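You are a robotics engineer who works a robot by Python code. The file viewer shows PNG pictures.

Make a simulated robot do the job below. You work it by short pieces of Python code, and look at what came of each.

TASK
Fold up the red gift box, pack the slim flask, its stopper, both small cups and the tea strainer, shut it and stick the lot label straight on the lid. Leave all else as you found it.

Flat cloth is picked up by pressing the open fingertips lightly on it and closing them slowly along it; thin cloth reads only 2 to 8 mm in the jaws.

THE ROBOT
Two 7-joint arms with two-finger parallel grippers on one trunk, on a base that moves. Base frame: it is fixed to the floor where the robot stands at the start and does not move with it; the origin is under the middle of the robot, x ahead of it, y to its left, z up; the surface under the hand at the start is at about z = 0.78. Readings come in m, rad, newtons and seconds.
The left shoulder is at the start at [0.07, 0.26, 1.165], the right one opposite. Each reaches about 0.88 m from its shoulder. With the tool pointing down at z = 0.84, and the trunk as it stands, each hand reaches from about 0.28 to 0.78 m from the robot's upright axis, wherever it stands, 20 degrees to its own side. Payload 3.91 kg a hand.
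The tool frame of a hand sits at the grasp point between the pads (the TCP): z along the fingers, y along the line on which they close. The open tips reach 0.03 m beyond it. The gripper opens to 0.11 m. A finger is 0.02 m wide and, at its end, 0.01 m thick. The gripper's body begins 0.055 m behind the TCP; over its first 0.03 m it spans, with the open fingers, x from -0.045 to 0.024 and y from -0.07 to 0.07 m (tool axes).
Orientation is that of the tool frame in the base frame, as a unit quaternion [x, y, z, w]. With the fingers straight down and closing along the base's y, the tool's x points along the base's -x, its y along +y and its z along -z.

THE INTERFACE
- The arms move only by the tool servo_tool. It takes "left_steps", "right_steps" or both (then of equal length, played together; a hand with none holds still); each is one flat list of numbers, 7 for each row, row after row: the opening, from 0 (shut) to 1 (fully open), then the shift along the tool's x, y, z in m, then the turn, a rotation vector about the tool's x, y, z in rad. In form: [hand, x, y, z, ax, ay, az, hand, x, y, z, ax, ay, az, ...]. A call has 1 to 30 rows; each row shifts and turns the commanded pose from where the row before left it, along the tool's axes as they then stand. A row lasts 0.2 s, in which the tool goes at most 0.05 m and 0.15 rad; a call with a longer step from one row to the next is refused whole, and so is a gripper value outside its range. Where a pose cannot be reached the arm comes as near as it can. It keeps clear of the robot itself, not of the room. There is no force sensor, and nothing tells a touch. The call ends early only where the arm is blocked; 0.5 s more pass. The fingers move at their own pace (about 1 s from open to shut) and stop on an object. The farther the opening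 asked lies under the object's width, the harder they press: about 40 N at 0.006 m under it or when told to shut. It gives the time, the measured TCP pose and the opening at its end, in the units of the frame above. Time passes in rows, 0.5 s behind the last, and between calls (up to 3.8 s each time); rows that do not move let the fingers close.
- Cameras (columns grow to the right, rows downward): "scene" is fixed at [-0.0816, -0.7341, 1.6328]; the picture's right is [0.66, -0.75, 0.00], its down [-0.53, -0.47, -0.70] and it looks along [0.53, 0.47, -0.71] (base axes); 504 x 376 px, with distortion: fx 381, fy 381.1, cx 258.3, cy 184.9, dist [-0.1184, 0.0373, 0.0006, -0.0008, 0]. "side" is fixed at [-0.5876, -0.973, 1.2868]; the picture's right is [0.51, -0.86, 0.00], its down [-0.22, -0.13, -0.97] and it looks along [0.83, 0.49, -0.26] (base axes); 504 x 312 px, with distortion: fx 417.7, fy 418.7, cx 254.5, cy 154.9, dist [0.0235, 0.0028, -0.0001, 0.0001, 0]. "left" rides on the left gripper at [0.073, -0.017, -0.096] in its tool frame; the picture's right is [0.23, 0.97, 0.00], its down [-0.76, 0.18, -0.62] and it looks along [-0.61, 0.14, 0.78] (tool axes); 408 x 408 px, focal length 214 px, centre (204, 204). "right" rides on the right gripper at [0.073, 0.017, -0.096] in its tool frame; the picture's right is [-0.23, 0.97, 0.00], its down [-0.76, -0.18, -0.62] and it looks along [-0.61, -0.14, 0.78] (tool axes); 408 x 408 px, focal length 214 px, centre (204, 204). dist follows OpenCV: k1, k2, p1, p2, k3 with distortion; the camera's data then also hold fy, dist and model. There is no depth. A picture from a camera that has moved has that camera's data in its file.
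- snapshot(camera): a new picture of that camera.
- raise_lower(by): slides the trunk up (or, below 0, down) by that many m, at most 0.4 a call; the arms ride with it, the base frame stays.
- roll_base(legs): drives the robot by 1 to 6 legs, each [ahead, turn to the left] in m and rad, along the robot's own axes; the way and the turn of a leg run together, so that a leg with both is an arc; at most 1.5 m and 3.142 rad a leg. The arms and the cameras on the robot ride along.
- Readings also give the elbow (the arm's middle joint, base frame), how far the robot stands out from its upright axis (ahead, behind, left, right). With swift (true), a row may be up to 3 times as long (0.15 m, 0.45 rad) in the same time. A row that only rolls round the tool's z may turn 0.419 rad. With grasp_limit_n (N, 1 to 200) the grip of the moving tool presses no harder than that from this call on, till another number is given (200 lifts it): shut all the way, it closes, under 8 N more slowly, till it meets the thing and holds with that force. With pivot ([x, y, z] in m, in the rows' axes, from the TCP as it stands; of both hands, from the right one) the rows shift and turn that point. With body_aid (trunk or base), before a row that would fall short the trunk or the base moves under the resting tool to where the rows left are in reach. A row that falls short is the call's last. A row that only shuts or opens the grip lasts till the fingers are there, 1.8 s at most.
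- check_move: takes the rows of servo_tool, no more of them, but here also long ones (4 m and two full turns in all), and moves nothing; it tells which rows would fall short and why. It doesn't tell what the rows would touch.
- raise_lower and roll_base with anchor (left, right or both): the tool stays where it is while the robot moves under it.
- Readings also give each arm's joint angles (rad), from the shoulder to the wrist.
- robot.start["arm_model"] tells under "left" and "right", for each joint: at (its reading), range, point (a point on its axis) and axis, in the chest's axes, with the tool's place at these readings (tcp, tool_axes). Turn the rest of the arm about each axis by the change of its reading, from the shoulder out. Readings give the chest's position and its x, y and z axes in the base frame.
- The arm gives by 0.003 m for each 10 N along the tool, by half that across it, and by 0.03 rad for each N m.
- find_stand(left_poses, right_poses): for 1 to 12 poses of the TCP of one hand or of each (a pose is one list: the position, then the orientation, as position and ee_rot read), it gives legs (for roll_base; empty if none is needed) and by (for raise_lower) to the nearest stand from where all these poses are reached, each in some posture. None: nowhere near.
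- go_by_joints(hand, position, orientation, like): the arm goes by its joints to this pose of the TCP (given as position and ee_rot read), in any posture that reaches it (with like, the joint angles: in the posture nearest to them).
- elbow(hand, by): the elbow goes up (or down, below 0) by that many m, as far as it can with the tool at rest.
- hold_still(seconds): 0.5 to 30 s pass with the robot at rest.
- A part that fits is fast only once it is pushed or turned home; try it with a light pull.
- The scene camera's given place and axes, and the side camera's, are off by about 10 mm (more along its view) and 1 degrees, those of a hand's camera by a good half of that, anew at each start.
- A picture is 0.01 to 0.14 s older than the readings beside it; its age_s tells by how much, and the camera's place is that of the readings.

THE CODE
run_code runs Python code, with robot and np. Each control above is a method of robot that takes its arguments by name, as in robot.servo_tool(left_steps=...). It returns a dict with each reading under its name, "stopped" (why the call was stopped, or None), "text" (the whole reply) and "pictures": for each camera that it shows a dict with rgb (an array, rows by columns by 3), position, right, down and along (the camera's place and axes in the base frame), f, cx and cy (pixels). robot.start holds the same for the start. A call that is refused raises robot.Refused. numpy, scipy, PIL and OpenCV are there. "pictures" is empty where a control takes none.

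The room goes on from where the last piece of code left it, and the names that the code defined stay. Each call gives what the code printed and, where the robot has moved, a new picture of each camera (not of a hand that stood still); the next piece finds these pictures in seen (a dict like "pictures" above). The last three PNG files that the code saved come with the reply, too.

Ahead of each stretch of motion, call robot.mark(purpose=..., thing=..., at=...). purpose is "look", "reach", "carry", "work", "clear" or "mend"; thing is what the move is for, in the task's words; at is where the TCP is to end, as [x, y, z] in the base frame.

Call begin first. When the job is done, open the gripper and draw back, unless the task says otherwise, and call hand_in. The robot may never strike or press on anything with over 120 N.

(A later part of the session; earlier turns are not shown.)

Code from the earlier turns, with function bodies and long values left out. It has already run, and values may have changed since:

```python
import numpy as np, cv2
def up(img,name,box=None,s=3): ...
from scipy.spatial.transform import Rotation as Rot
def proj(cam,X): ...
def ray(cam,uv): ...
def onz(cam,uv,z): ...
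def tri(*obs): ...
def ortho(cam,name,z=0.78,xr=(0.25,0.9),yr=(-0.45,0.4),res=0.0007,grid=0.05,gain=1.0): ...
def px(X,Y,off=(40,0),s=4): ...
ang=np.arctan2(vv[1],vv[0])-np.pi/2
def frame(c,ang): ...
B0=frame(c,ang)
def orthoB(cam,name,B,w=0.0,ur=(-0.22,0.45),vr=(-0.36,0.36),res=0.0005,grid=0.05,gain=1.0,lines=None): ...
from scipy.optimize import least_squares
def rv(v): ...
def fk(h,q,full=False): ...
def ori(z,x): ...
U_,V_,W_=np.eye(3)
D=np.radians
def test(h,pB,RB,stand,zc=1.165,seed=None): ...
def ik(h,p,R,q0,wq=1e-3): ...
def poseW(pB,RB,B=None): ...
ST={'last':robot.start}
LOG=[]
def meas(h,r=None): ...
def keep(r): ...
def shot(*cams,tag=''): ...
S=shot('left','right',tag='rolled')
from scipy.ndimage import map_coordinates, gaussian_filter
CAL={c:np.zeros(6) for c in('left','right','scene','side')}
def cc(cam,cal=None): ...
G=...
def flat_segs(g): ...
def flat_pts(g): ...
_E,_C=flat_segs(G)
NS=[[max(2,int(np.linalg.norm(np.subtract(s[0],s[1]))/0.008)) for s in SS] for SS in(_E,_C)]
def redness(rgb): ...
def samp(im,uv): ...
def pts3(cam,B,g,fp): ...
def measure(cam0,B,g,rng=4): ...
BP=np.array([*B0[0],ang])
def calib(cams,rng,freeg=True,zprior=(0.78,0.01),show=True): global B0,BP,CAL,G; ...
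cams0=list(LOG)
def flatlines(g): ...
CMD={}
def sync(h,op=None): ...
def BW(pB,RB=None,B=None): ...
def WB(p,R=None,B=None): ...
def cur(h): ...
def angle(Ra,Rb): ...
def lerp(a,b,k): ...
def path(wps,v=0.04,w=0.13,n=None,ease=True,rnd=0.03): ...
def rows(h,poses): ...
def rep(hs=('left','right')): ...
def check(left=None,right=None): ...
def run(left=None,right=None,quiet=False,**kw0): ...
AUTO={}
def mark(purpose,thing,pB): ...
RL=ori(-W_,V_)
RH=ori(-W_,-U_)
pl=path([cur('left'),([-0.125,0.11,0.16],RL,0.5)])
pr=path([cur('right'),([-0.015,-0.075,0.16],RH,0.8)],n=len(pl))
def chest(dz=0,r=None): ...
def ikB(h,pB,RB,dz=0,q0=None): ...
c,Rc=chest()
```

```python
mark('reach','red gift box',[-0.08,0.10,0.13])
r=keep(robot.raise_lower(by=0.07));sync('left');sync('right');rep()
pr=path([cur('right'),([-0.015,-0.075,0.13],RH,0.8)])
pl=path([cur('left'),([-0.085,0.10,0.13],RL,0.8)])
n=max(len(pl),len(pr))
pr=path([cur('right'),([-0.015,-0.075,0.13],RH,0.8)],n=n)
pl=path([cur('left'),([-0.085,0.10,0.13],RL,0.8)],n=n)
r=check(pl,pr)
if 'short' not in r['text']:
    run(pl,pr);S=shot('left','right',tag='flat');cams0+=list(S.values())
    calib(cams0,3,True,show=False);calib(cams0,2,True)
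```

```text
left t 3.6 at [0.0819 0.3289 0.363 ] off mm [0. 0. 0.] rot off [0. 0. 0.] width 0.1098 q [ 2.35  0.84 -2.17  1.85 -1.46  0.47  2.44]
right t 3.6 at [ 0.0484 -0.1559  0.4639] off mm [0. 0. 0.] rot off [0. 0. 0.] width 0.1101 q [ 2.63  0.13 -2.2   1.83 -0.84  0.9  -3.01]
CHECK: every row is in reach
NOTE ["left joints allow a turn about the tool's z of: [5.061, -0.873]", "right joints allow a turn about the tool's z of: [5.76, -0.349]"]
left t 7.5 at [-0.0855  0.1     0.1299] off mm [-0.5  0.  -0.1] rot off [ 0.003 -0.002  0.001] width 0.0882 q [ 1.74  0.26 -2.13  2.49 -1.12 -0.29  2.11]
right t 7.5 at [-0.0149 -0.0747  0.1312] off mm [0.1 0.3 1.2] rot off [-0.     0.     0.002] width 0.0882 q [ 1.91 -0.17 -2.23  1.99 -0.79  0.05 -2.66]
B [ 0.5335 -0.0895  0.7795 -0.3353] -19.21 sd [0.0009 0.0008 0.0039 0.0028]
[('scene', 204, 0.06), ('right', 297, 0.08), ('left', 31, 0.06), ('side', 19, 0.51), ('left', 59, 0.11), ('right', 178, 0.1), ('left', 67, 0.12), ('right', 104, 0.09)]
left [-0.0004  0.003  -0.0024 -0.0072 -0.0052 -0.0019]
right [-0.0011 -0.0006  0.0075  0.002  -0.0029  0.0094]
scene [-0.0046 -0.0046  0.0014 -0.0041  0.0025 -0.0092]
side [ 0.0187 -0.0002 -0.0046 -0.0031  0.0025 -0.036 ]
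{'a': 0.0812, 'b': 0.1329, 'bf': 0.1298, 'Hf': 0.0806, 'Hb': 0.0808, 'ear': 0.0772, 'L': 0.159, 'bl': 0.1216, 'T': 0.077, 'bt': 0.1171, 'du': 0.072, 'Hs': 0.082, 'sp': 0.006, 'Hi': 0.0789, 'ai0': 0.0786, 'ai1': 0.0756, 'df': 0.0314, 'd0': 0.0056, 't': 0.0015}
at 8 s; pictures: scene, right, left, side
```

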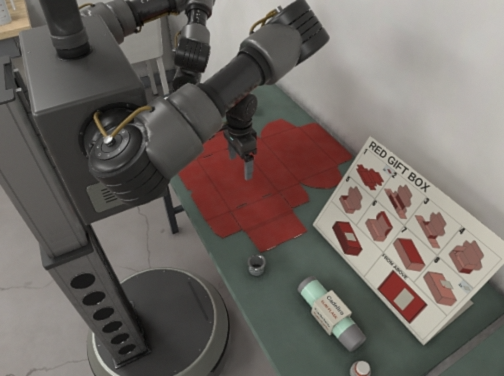

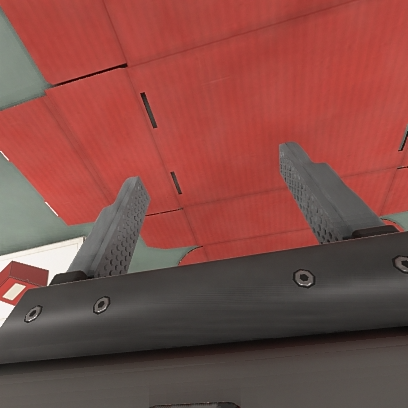

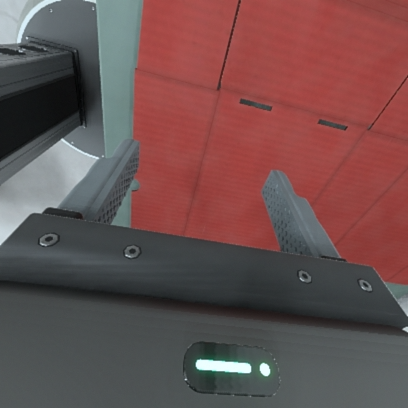

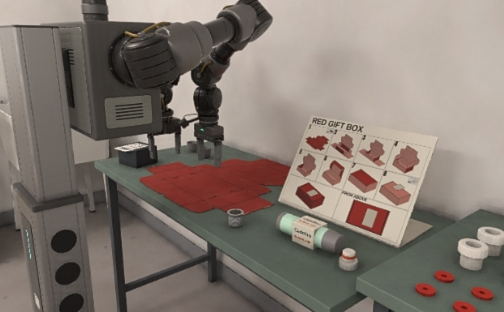

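```python
def tippose(C,R,op,side=0):
    """TCP pose with the pad tip of the finger on the tool's `side` (+1/-1 along y; 0: midway) at C"""
    return (np.array(C,float)-0.03*R[:,2]-side*op*0.055*R[:,1],R,op)
al=D(3);RLf=ori([np.sin(al),0,-np.cos(al)],V_)
ue=-G['a']-G['Hf']
gl=tippose([ue-0.007,0.07,0.010],RLf,0.8,-1)
gr=([-0.015,-0.07,0.040],RH,0.8)
mark('reach','red gift box',gl[0])
pl=path([cur('left'),gl],v=0.03);pr=path([cur('right'),gr],n=len(pl))
pr+=path([gr,([-0.015,-0.07,0.0275],RH,0.8)],v=0.005,ease=False)
r=check(pl,pr)
if 'short' not in r['text']:
    run(pl,pr);S=shot('left','right',tag='flat')
    up(S['left']['rgb'],'a.png',(60,60,340,260),4);up(S['right']['rgb'],'b.png',(60,60,340,260),4)
```

```text
CHECK: every row is in reach
NOTE ["left joints allow a turn about the tool's z of: [5.236, -0.698]", "right joints allow a turn about the tool's z of: [5.934, -0.349]"]
left t 9.6 at [-0.1284  0.0694  0.0451] off mm [-1.9 -0.6  2.9] rot off [-0.     0.004 -0.   ] width 0.0882 q [ 1.48  0.06 -2.26  2.39 -1.15 -0.6   2.25]
right t 9.6 at [-0.0149 -0.0696  0.0319] off mm [0.1 0.4 4.4] rot off [-0.002 -0.002  0.006] width 0.0882 q [ 1.61 -0.18 -2.27  1.79 -0.87 -0.1  -2.81]
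at 10 s; pictures: scene, right, left, side, a.png, b.png
```

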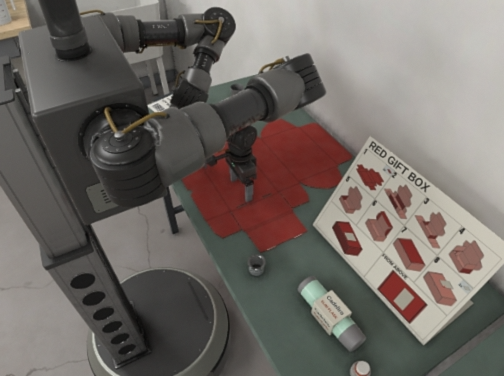

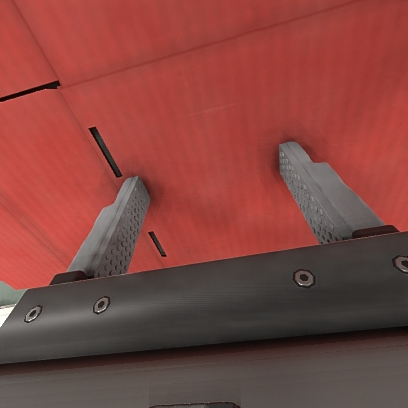

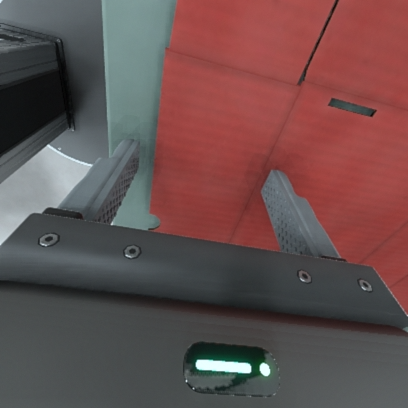

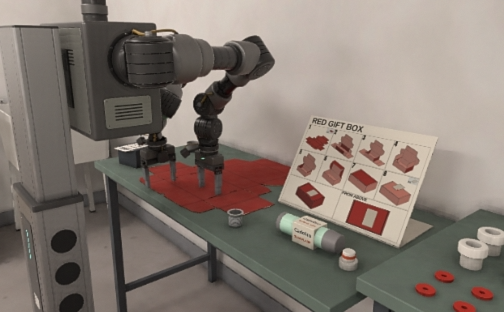

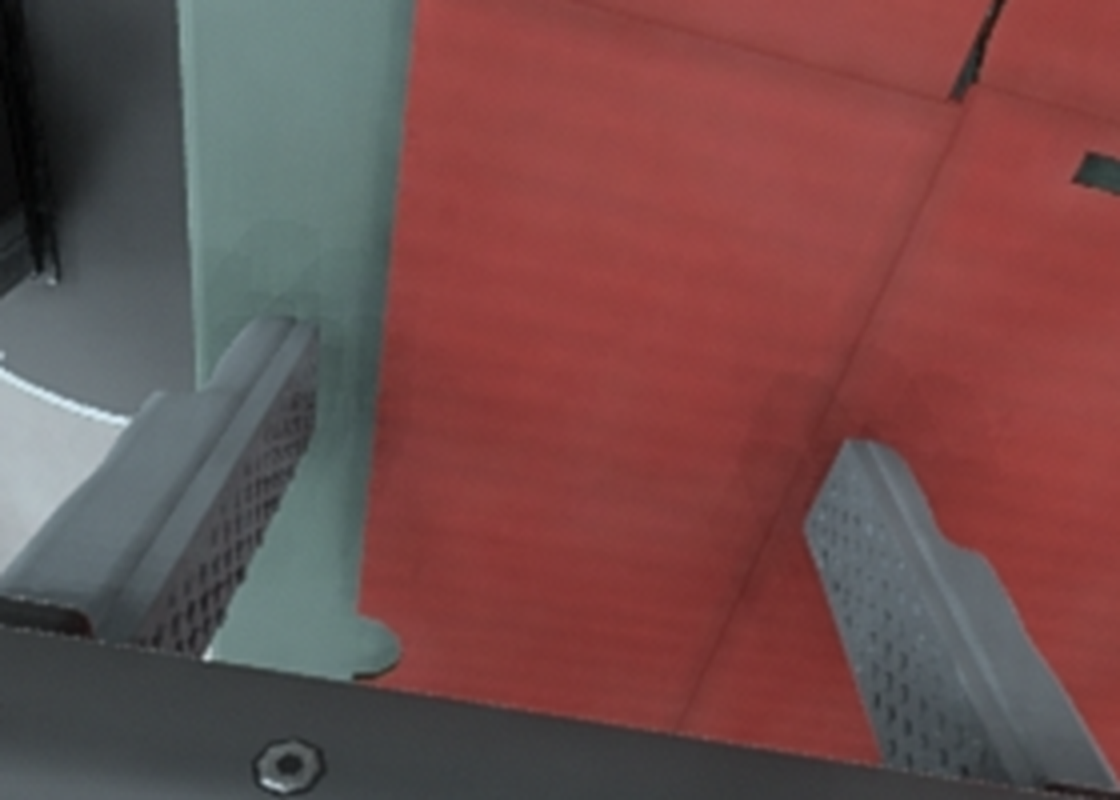

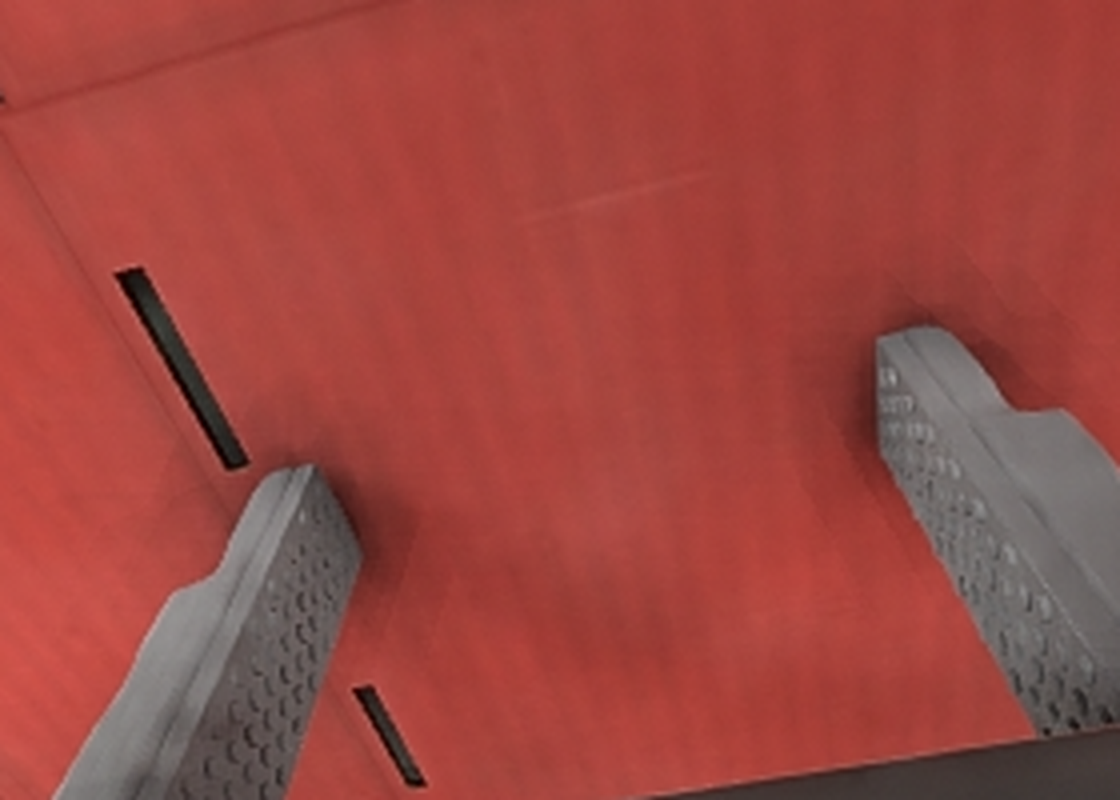

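```python
print(ST['last']['text'])
orthoB(cc(S['left']),'a.png',B0,w=0.0015,ur=(-0.22,0.1),vr=(-0.05,0.25),res=0.0003,lines=flatlines(G),gain=1.3)
orthoB(cc(S['right']),'b.png',B0,w=0.0015,ur=(-0.15,0.15),vr=(-0.25,0.1),res=0.0003,lines=flatlines(G))
T=shot('side','scene');up(np.clip(T['side']['rgb']*1.4,0,255).astype(np.uint8),'c.png',(100,100,310,240),7)
```

```text
time_s: 9.6
left_position: [0.4351, 0.0182, 0.8246]
left_ee_rot: [0.815, 0.579, 0.014, 0.02]
left_width: 0.0882
left_joint angles: [1.48, 0.063, -2.265, 2.388, -1.148, -0.597, 2.246]
left_elbow: [0.6372, 0.0763, 1.1808]
right_position: [0.4965, -0.1503, 0.8114]
right_ee_rot: [0.164, 0.986, -0.001, 0.001]
right_width: 0.0882
right_joint angles: [1.614, -0.175, -2.269, 1.789, -0.871, -0.098, -2.806]
right_elbow: [0.4911, -0.3278, 1.2332]
left joints allow a turn about the tool's z of: [5.236, -0.698]
right joints allow a turn about the tool's z of: [5.934, -0.349]
trunk travel left (down, up): [-0.745, 0.195]
robot x, y, heading: [0.1284, -0.019, -0.343]
stands out: [0.52, 0.284, 0.344, 0.326]
chest position: [0.1298, -0.0217, 1.2344]
chest axes: [[0.944, -0.3299, 0.0007], [0.3299, 0.944, 0.0001], [-0.0007, 0.0002, 1.0]]
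at 10 s; pictures: a.png, b.png, c.png
```

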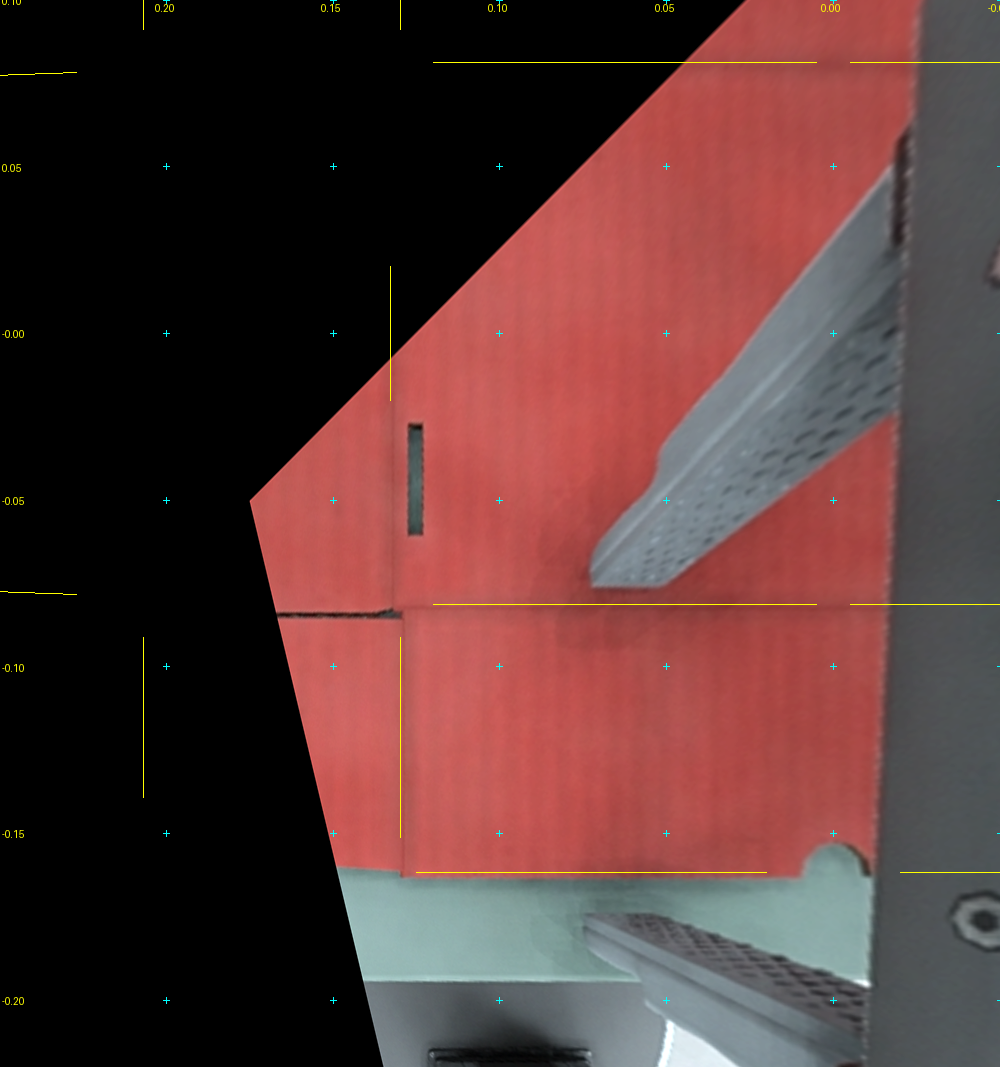

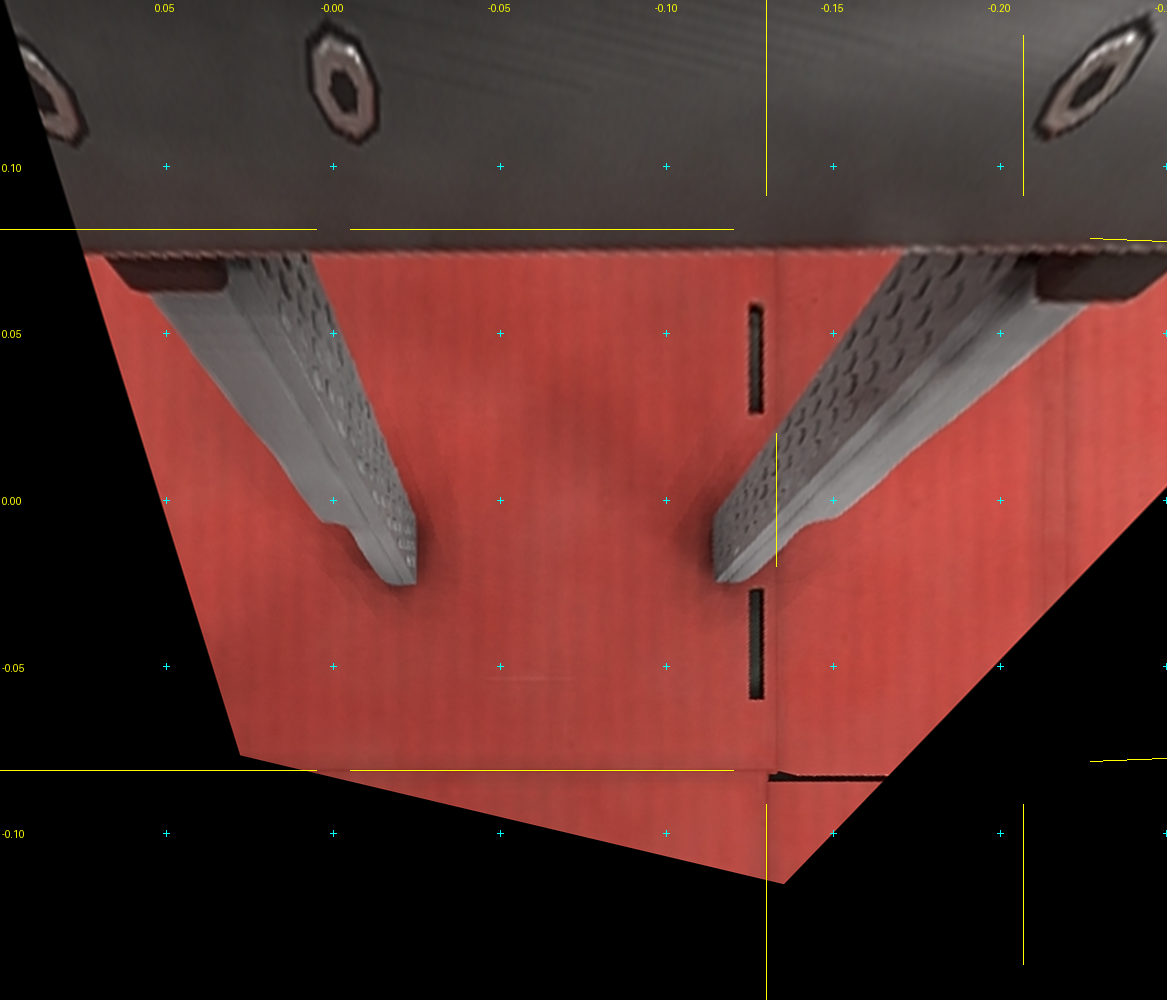

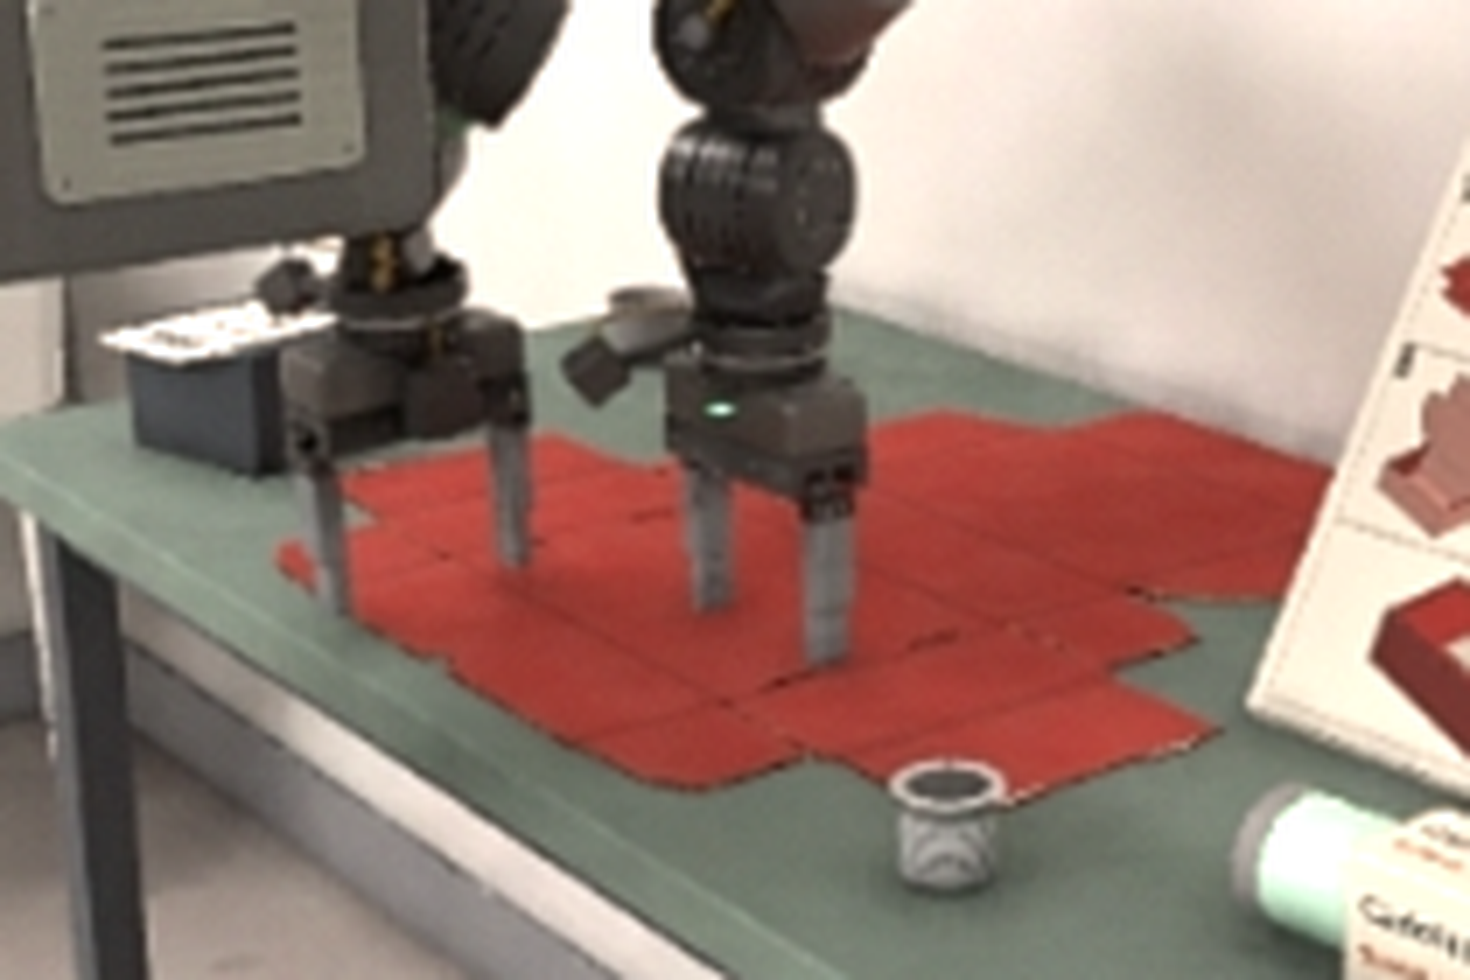

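```python
cams0+=list(S.values())
calib(cams0,2,True,zprior=(0.7800,0.0003))
def tip(h,side,measured=True):
    p,R=WB(*meas(h)) if measured else cur(h)[:2]
    o=ST['last'][h+'_width']
    return p+0.03*R[:,2]+side*o/2*R[:,1]
def off(h): return WB(*meas(h))[0]-cur(h)[0]
ue=-G['a']-G['Hf']
print(tip('left',-1),tip('left',1),off('left'))
g=tippose(np.array([ue-0.004,0.07,-0.0004])-off('left'),RLf,0.8,-1)
mark('reach','red gift box',g[0])
run(path([cur('left'),g],v=0.006));rep(['right'])
print(tip('left',-1),tip('left',1))
```

```text
B [ 0.5331 -0.0895  0.78   -0.3355] -19.22 sd [0.0009 0.0008 0.0003 0.0027]
[('scene', 206, 0.06), ('right', 297, 0.08), ('left', 31, 0.06), ('side', 21, 0.47), ('left', 60, 0.1), ('right', 178, 0.1), ('left', 61, 0.11), ('right', 104, 0.09), ('left', 20, 0.12), ('right', 16, 0.16)]
left [ 0.      0.003  -0.003  -0.0074 -0.0057 -0.0024]
right [-0.0009 -0.0007  0.0066  0.0011 -0.0036  0.0092]
scene [-0.0053 -0.0049 -0.0001 -0.0043  0.0029 -0.0091]
side [ 0.0211 -0.0045 -0.0036 -0.0071  0.0018 -0.0229]
{'a': 0.0813, 'b': 0.1329, 'bf': 0.1299, 'Hf': 0.0807, 'Hb': 0.0809, 'ear': 0.0772, 'L': 0.1591, 'bl': 0.1216, 'T': 0.077, 'bt': 0.1172, 'du': 0.072, 'Hs': 0.0821, 'sp': 0.0061, 'Hi': 0.0789, 'ai0': 0.0786, 'ai1': 0.0757, 'df': 0.0314, 'd0': 0.0055, 't': 0.0015}
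[-0.17059466  0.06946092  0.01249962] [-0.08249979  0.06946861  0.01680457] [-0.00190248 -0.00064109  0.00286194]
NOTE ["left joints allow a turn about the tool's z of: [5.061, -0.698]"]
left t 10.5 at [-0.1238  0.069   0.0331] off mm [-2.1 -1.6  4.1] rot off [-0.003  0.007  0.003] width 0.0882 q [ 1.46  0.09 -2.27  2.35 -1.13 -0.6   2.18]
right t 10.5 at [-0.0146 -0.0694  0.0314] off mm [0.1 0.4 4.4] rot off [-0.002 -0.002  0.006] width 0.0882 q [ 1.61 -0.18 -2.27  1.79 -0.87 -0.1  -2.81]
[-0.16653968  0.06882612  0.00116769] [-0.0784289   0.06908388  0.00512561]
at 11 s; pictures: scene, left, side
```

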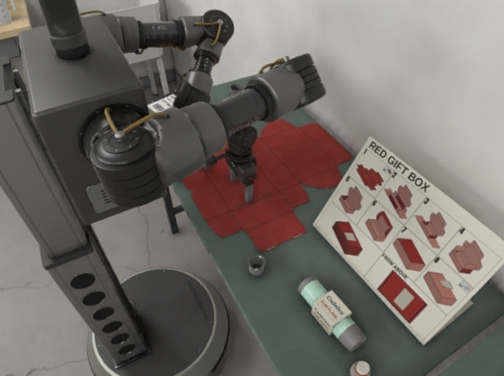

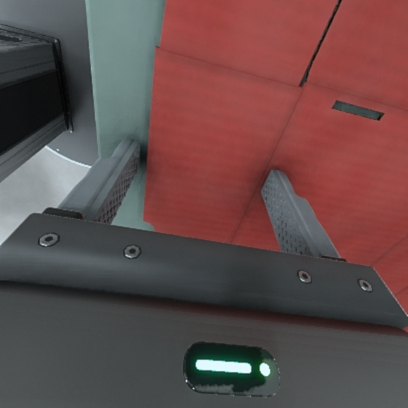

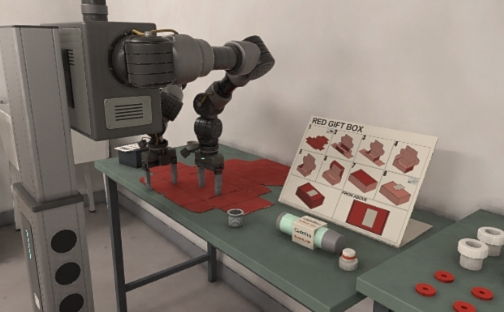

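```python
S=shot('left','right',tag='flat')
up(S['left']['rgb'],'a.png',(100,115,190,205),12)
orthoB(cc(S['left']),'b.png',B0,w=0.0015,ur=(-0.19,-0.05),vr=(0.0,0.15),res=0.00012,grid=0.01,lines=flatlines(G),gain=1.3)
orthoB(cc(S['right']),'c.png',B0,w=0.0015,ur=(-0.09,0.03),vr=(-0.15,0.0),res=0.00012,grid=0.01,lines=flatlines(G))
print(WB(cc(S['left'])['position']),WB(cc(S['right'])['position']))
```

```text
[-0.14600927  0.14113616  0.13119444] [-0.08557814 -0.05613311  0.12266391]
at 11 s; pictures: a.png, b.png, c.png
```

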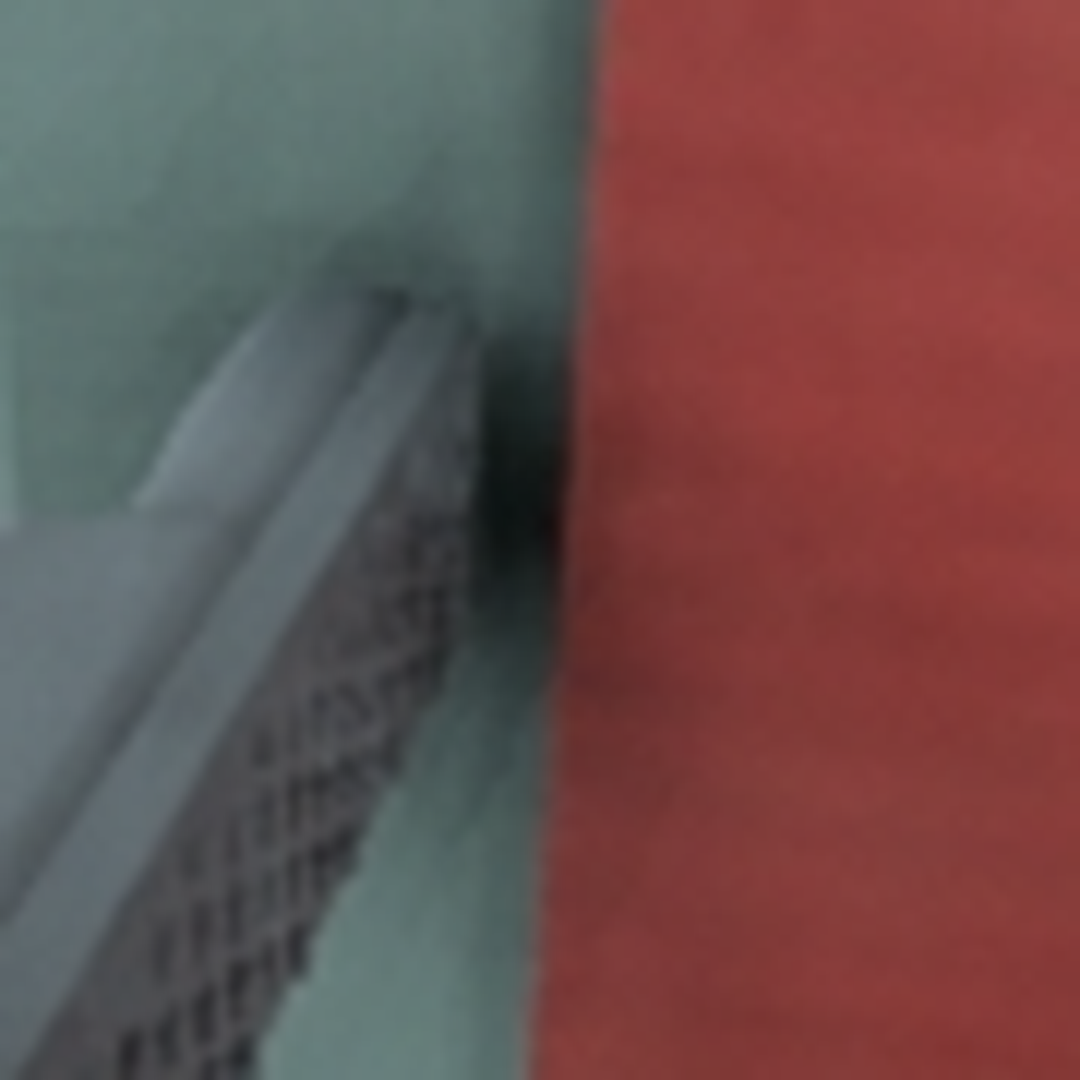

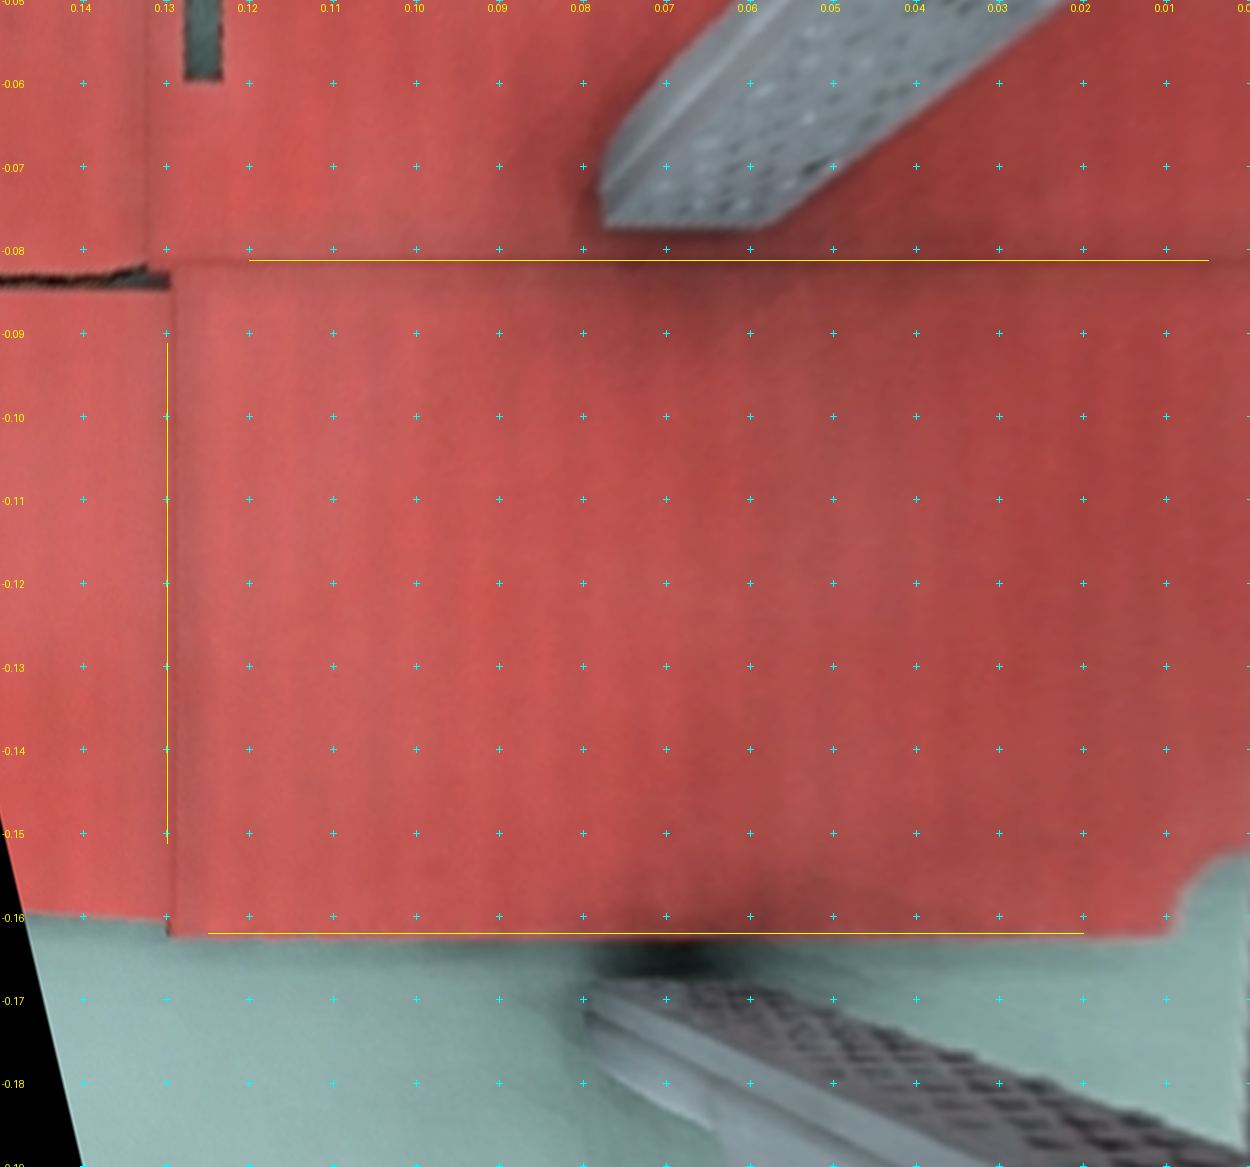

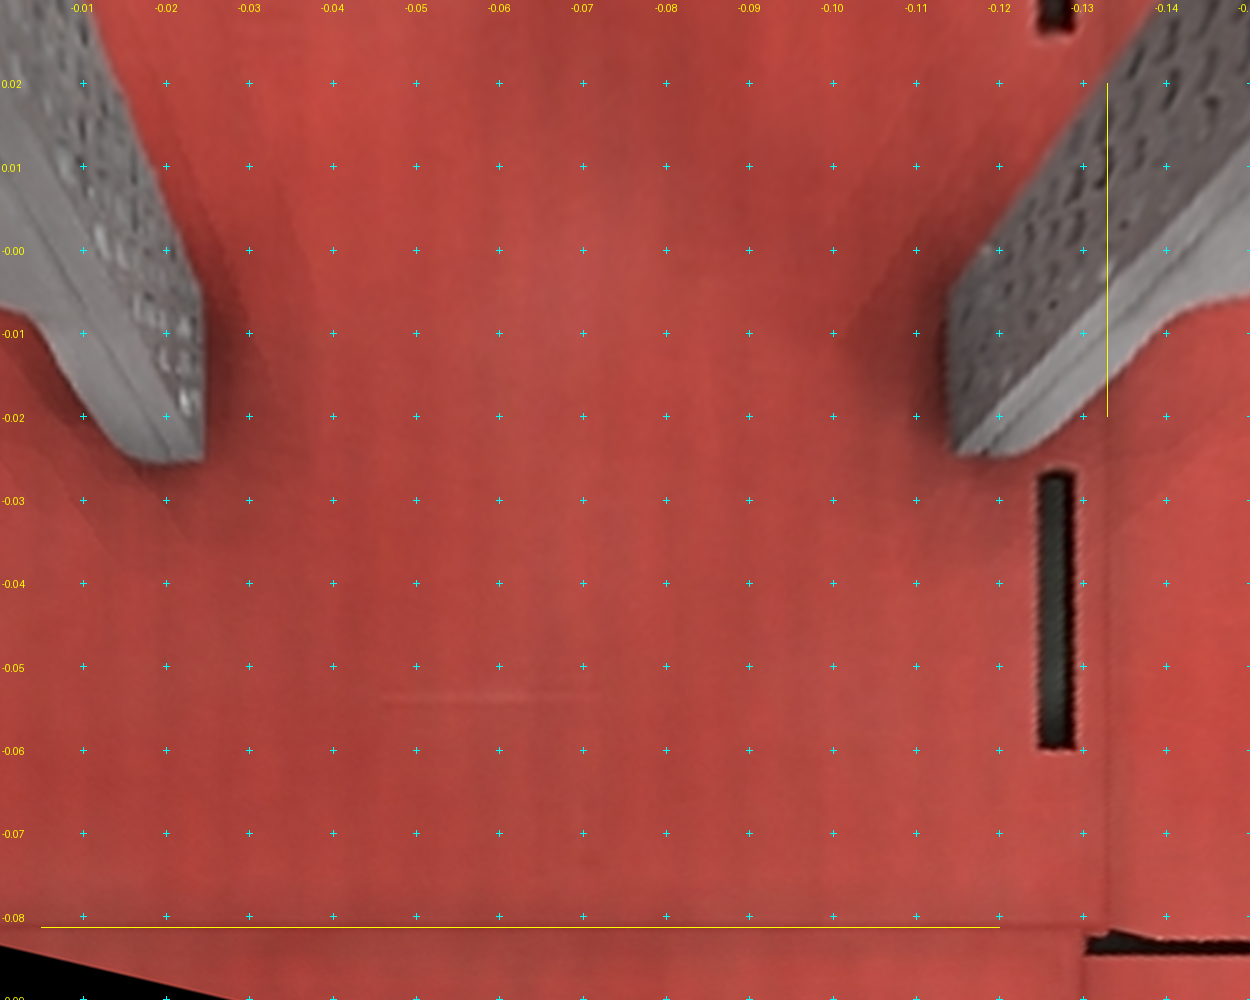

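```python
c=cur('left')
g=(c[0]+[0,0,0.0006],c[1],0.55)
mark('work','red gift box front wall',g[0])
run([g]*4,grasp_limit_n=3);rep(['right'])
print(tip('left',-1),tip('left',1))
S=shot('left');up(S['left']['rgb'],'a.png',(60,60,340,260),4)
```

```text
NOTE ["left joints allow a turn about the tool's z of: [5.061, -0.698]"]
left t 16.3 at [-0.1263  0.0705  0.0325] off mm [-4.7 -0.2  2.9] rot off [-0.005  0.007 -0.   ] width 0.0719 q [ 1.45  0.09 -2.27  2.35 -1.13 -0.61  2.18]
right t 16.3 at [-0.0144 -0.0693  0.0314] off mm [0.2 0.6 4.4] rot off [-0.001 -0.004  0.004] width 0.0882 q [ 1.61 -0.18 -2.27  1.79 -0.87 -0.1  -2.81]
[-0.16090198  0.0703142   0.00091767] [-0.08907592  0.0703284   0.00417752]
at 16 s; pictures: scene, left, side, a.png
```

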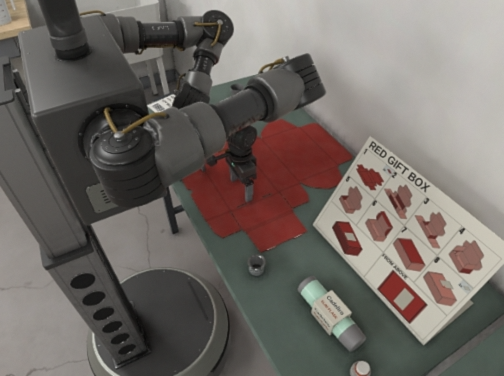

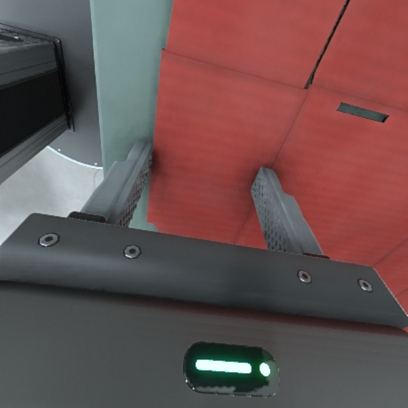

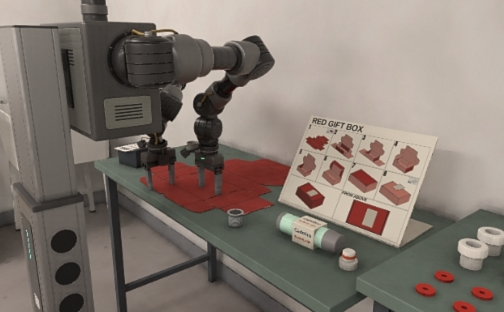

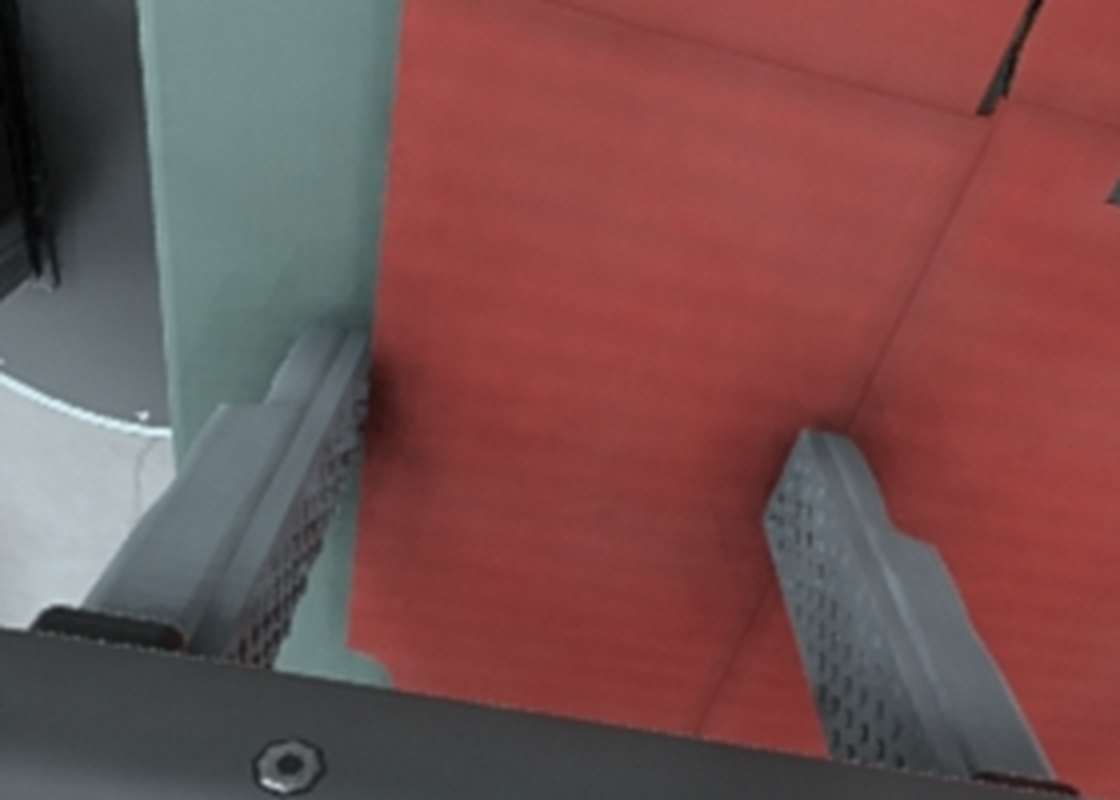

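```python
c0=cur('left');Rf=G['Hf']
def arcF(th,op=0.4): return (c0[0]+np.array([Rf*(1-np.cos(D(th))),0,Rf*np.sin(D(th))]),c0[1],op)
mark('work','red gift box front wall',arcF(28)[0])
run([arcF(t) for t in(2,5,9,14,19,24,28)]);rep(['right'])
print(tip('left',-1),tip('left',1))
S=shot('left','side');up(S['left']['rgb'],'a.png',(60,0,400,260),4);up(np.clip(S['side']['rgb']*1.4,0,255).astype(np.uint8),'c.png',(100,100,310,240),6)
```

```text
NOTE ["left joints allow a turn about the tool's z of: [5.236, -0.698]"]
left t 18.7 at [-0.1141  0.0686  0.0689] off mm [-1.9 -2.1  1.4] rot off [ 0.001 -0.002 -0.003] width 0.0481 q [ 1.56  0.08 -2.22  2.43 -1.16 -0.52  2.25]
right t 18.7 at [-0.015  -0.0691  0.0322] off mm [-0.3  0.7  5.2] rot off [-0.002 -0.     0.006] width 0.0881 q [ 1.61 -0.18 -2.27  1.79 -0.87 -0.1  -2.81]
[-0.13653066  0.0686716   0.03765327] [-0.08850197  0.06854055  0.04026814]
at 19 s; pictures: scene, left, side, a.png, c.png
```

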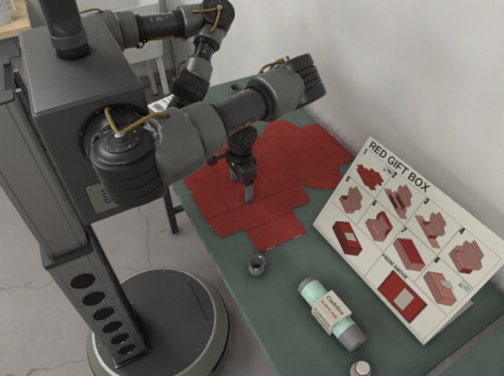

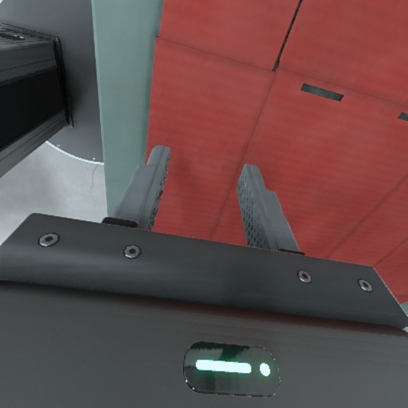

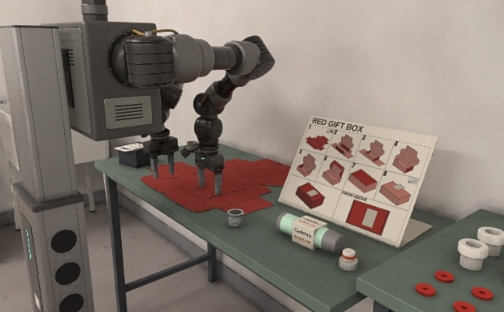

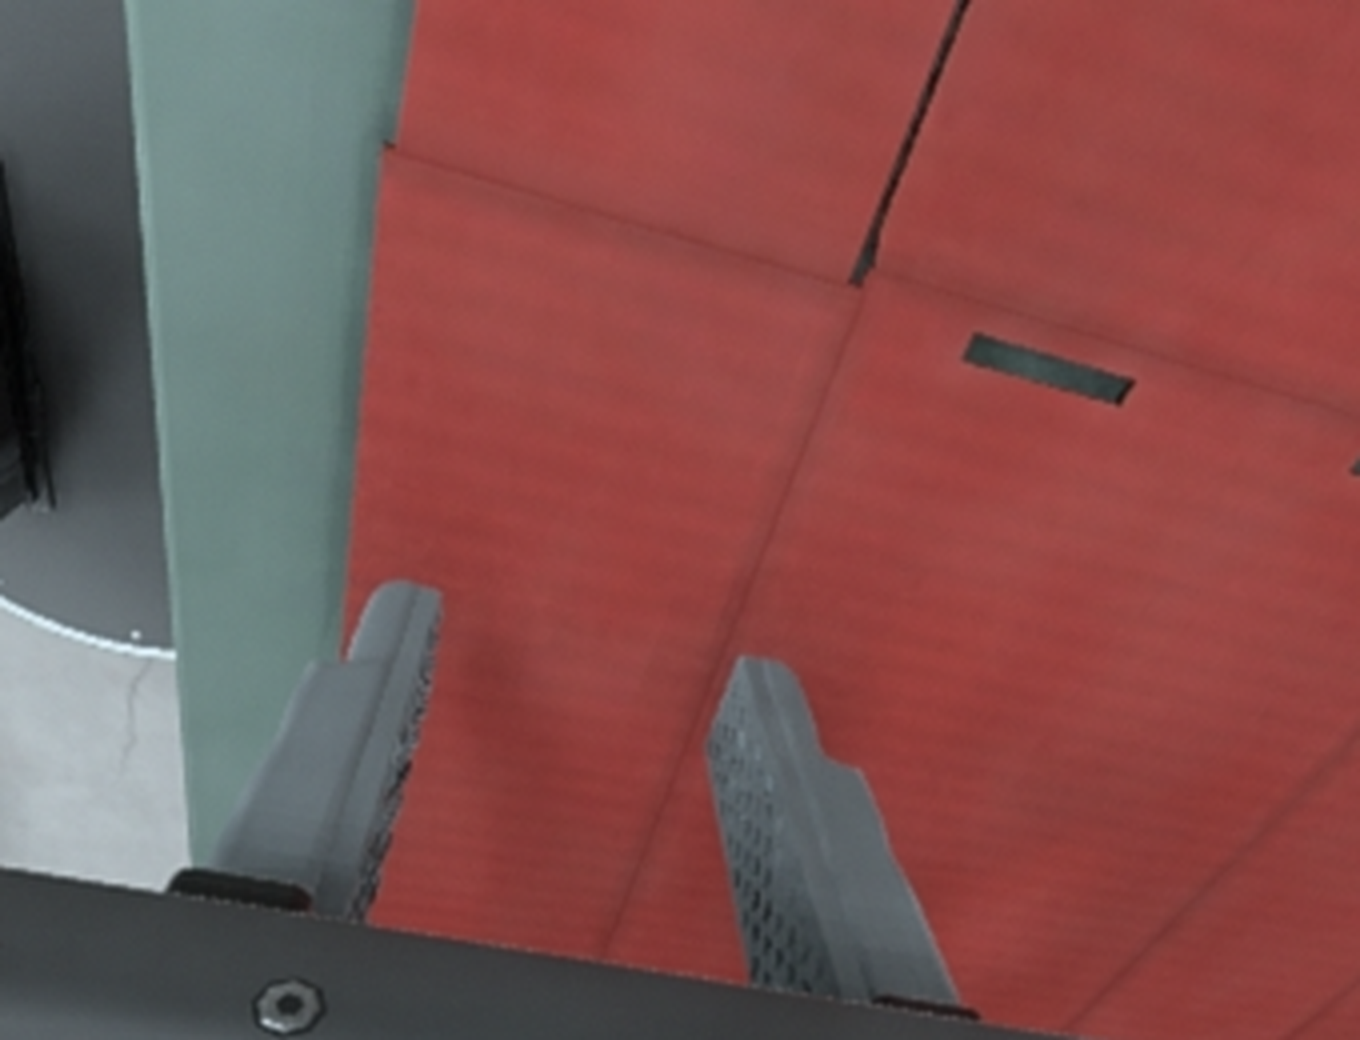

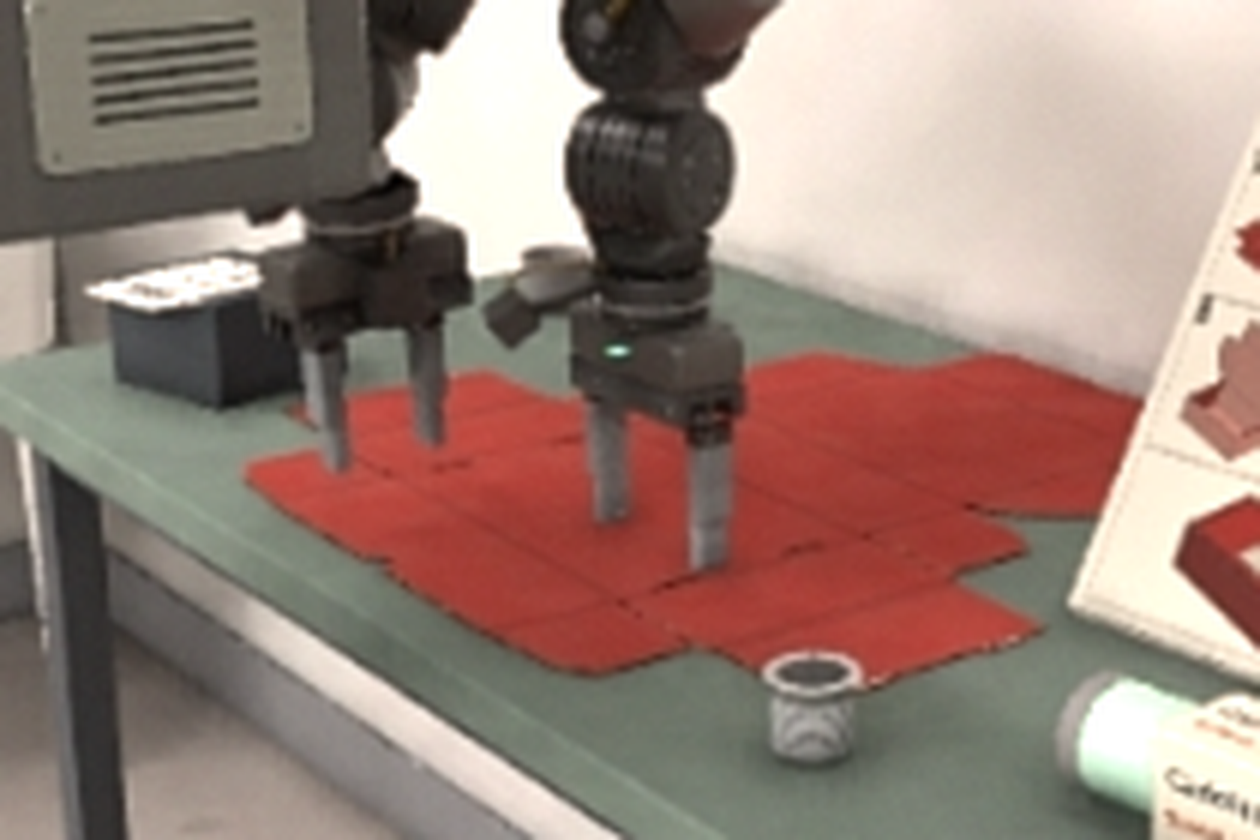

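```python
al=D(1.4);RLf=ori([np.sin(al),0,-np.cos(al)],V_)
o0=np.array([-0.0019,-0.001,0.0029])
def Lf(u,w): return tippose(np.array([u,0.07,w])-o0,RLf,0.8,-1)
mark('mend','red gift box front wall',Lf(-0.160,0)[0])
pl=path([cur('left'),Lf(-0.166,0.012)],v=0.012)+[Lf(-0.166,0.004),Lf(-0.165,-0.0006),Lf(-0.162,-0.0008),Lf(-0.1595,-0.0008)]
run(pl,grasp_limit_n=200);rep(['right'])
print(tip('left',-1),tip('left',1))
S=shot('left')
orthoB(cc(S['left']),'b.png',B0,w=0.0015,ur=(-0.19,-0.05),vr=(0.0,0.15),res=0.00015,grid=0.01,lines=flatlines(G),gain=1.3)
```

```text
NOTE ["left joints allow a turn about the tool's z of: [5.061, -0.873]"]
left t 20.7 at [-0.1178  0.0699  0.0321] off mm [-3.4 -1.1  4.8] rot off [ 0.002 -0.004 -0.003] width 0.0875 q [ 1.45  0.12 -2.24  2.32 -1.13 -0.56  2.12]
right t 20.7 at [-0.0151 -0.0691  0.0322] off mm [-0.5  0.8  5.2] rot off [ 0.001 -0.004  0.006] width 0.0881 q [ 1.61 -0.18 -2.27  1.78 -0.87 -0.1  -2.81]
[-0.16065169  0.07004518  0.00088805] [-0.0731872   0.06980572  0.00336885]
at 21 s; pictures: scene, left, side, b.png
```

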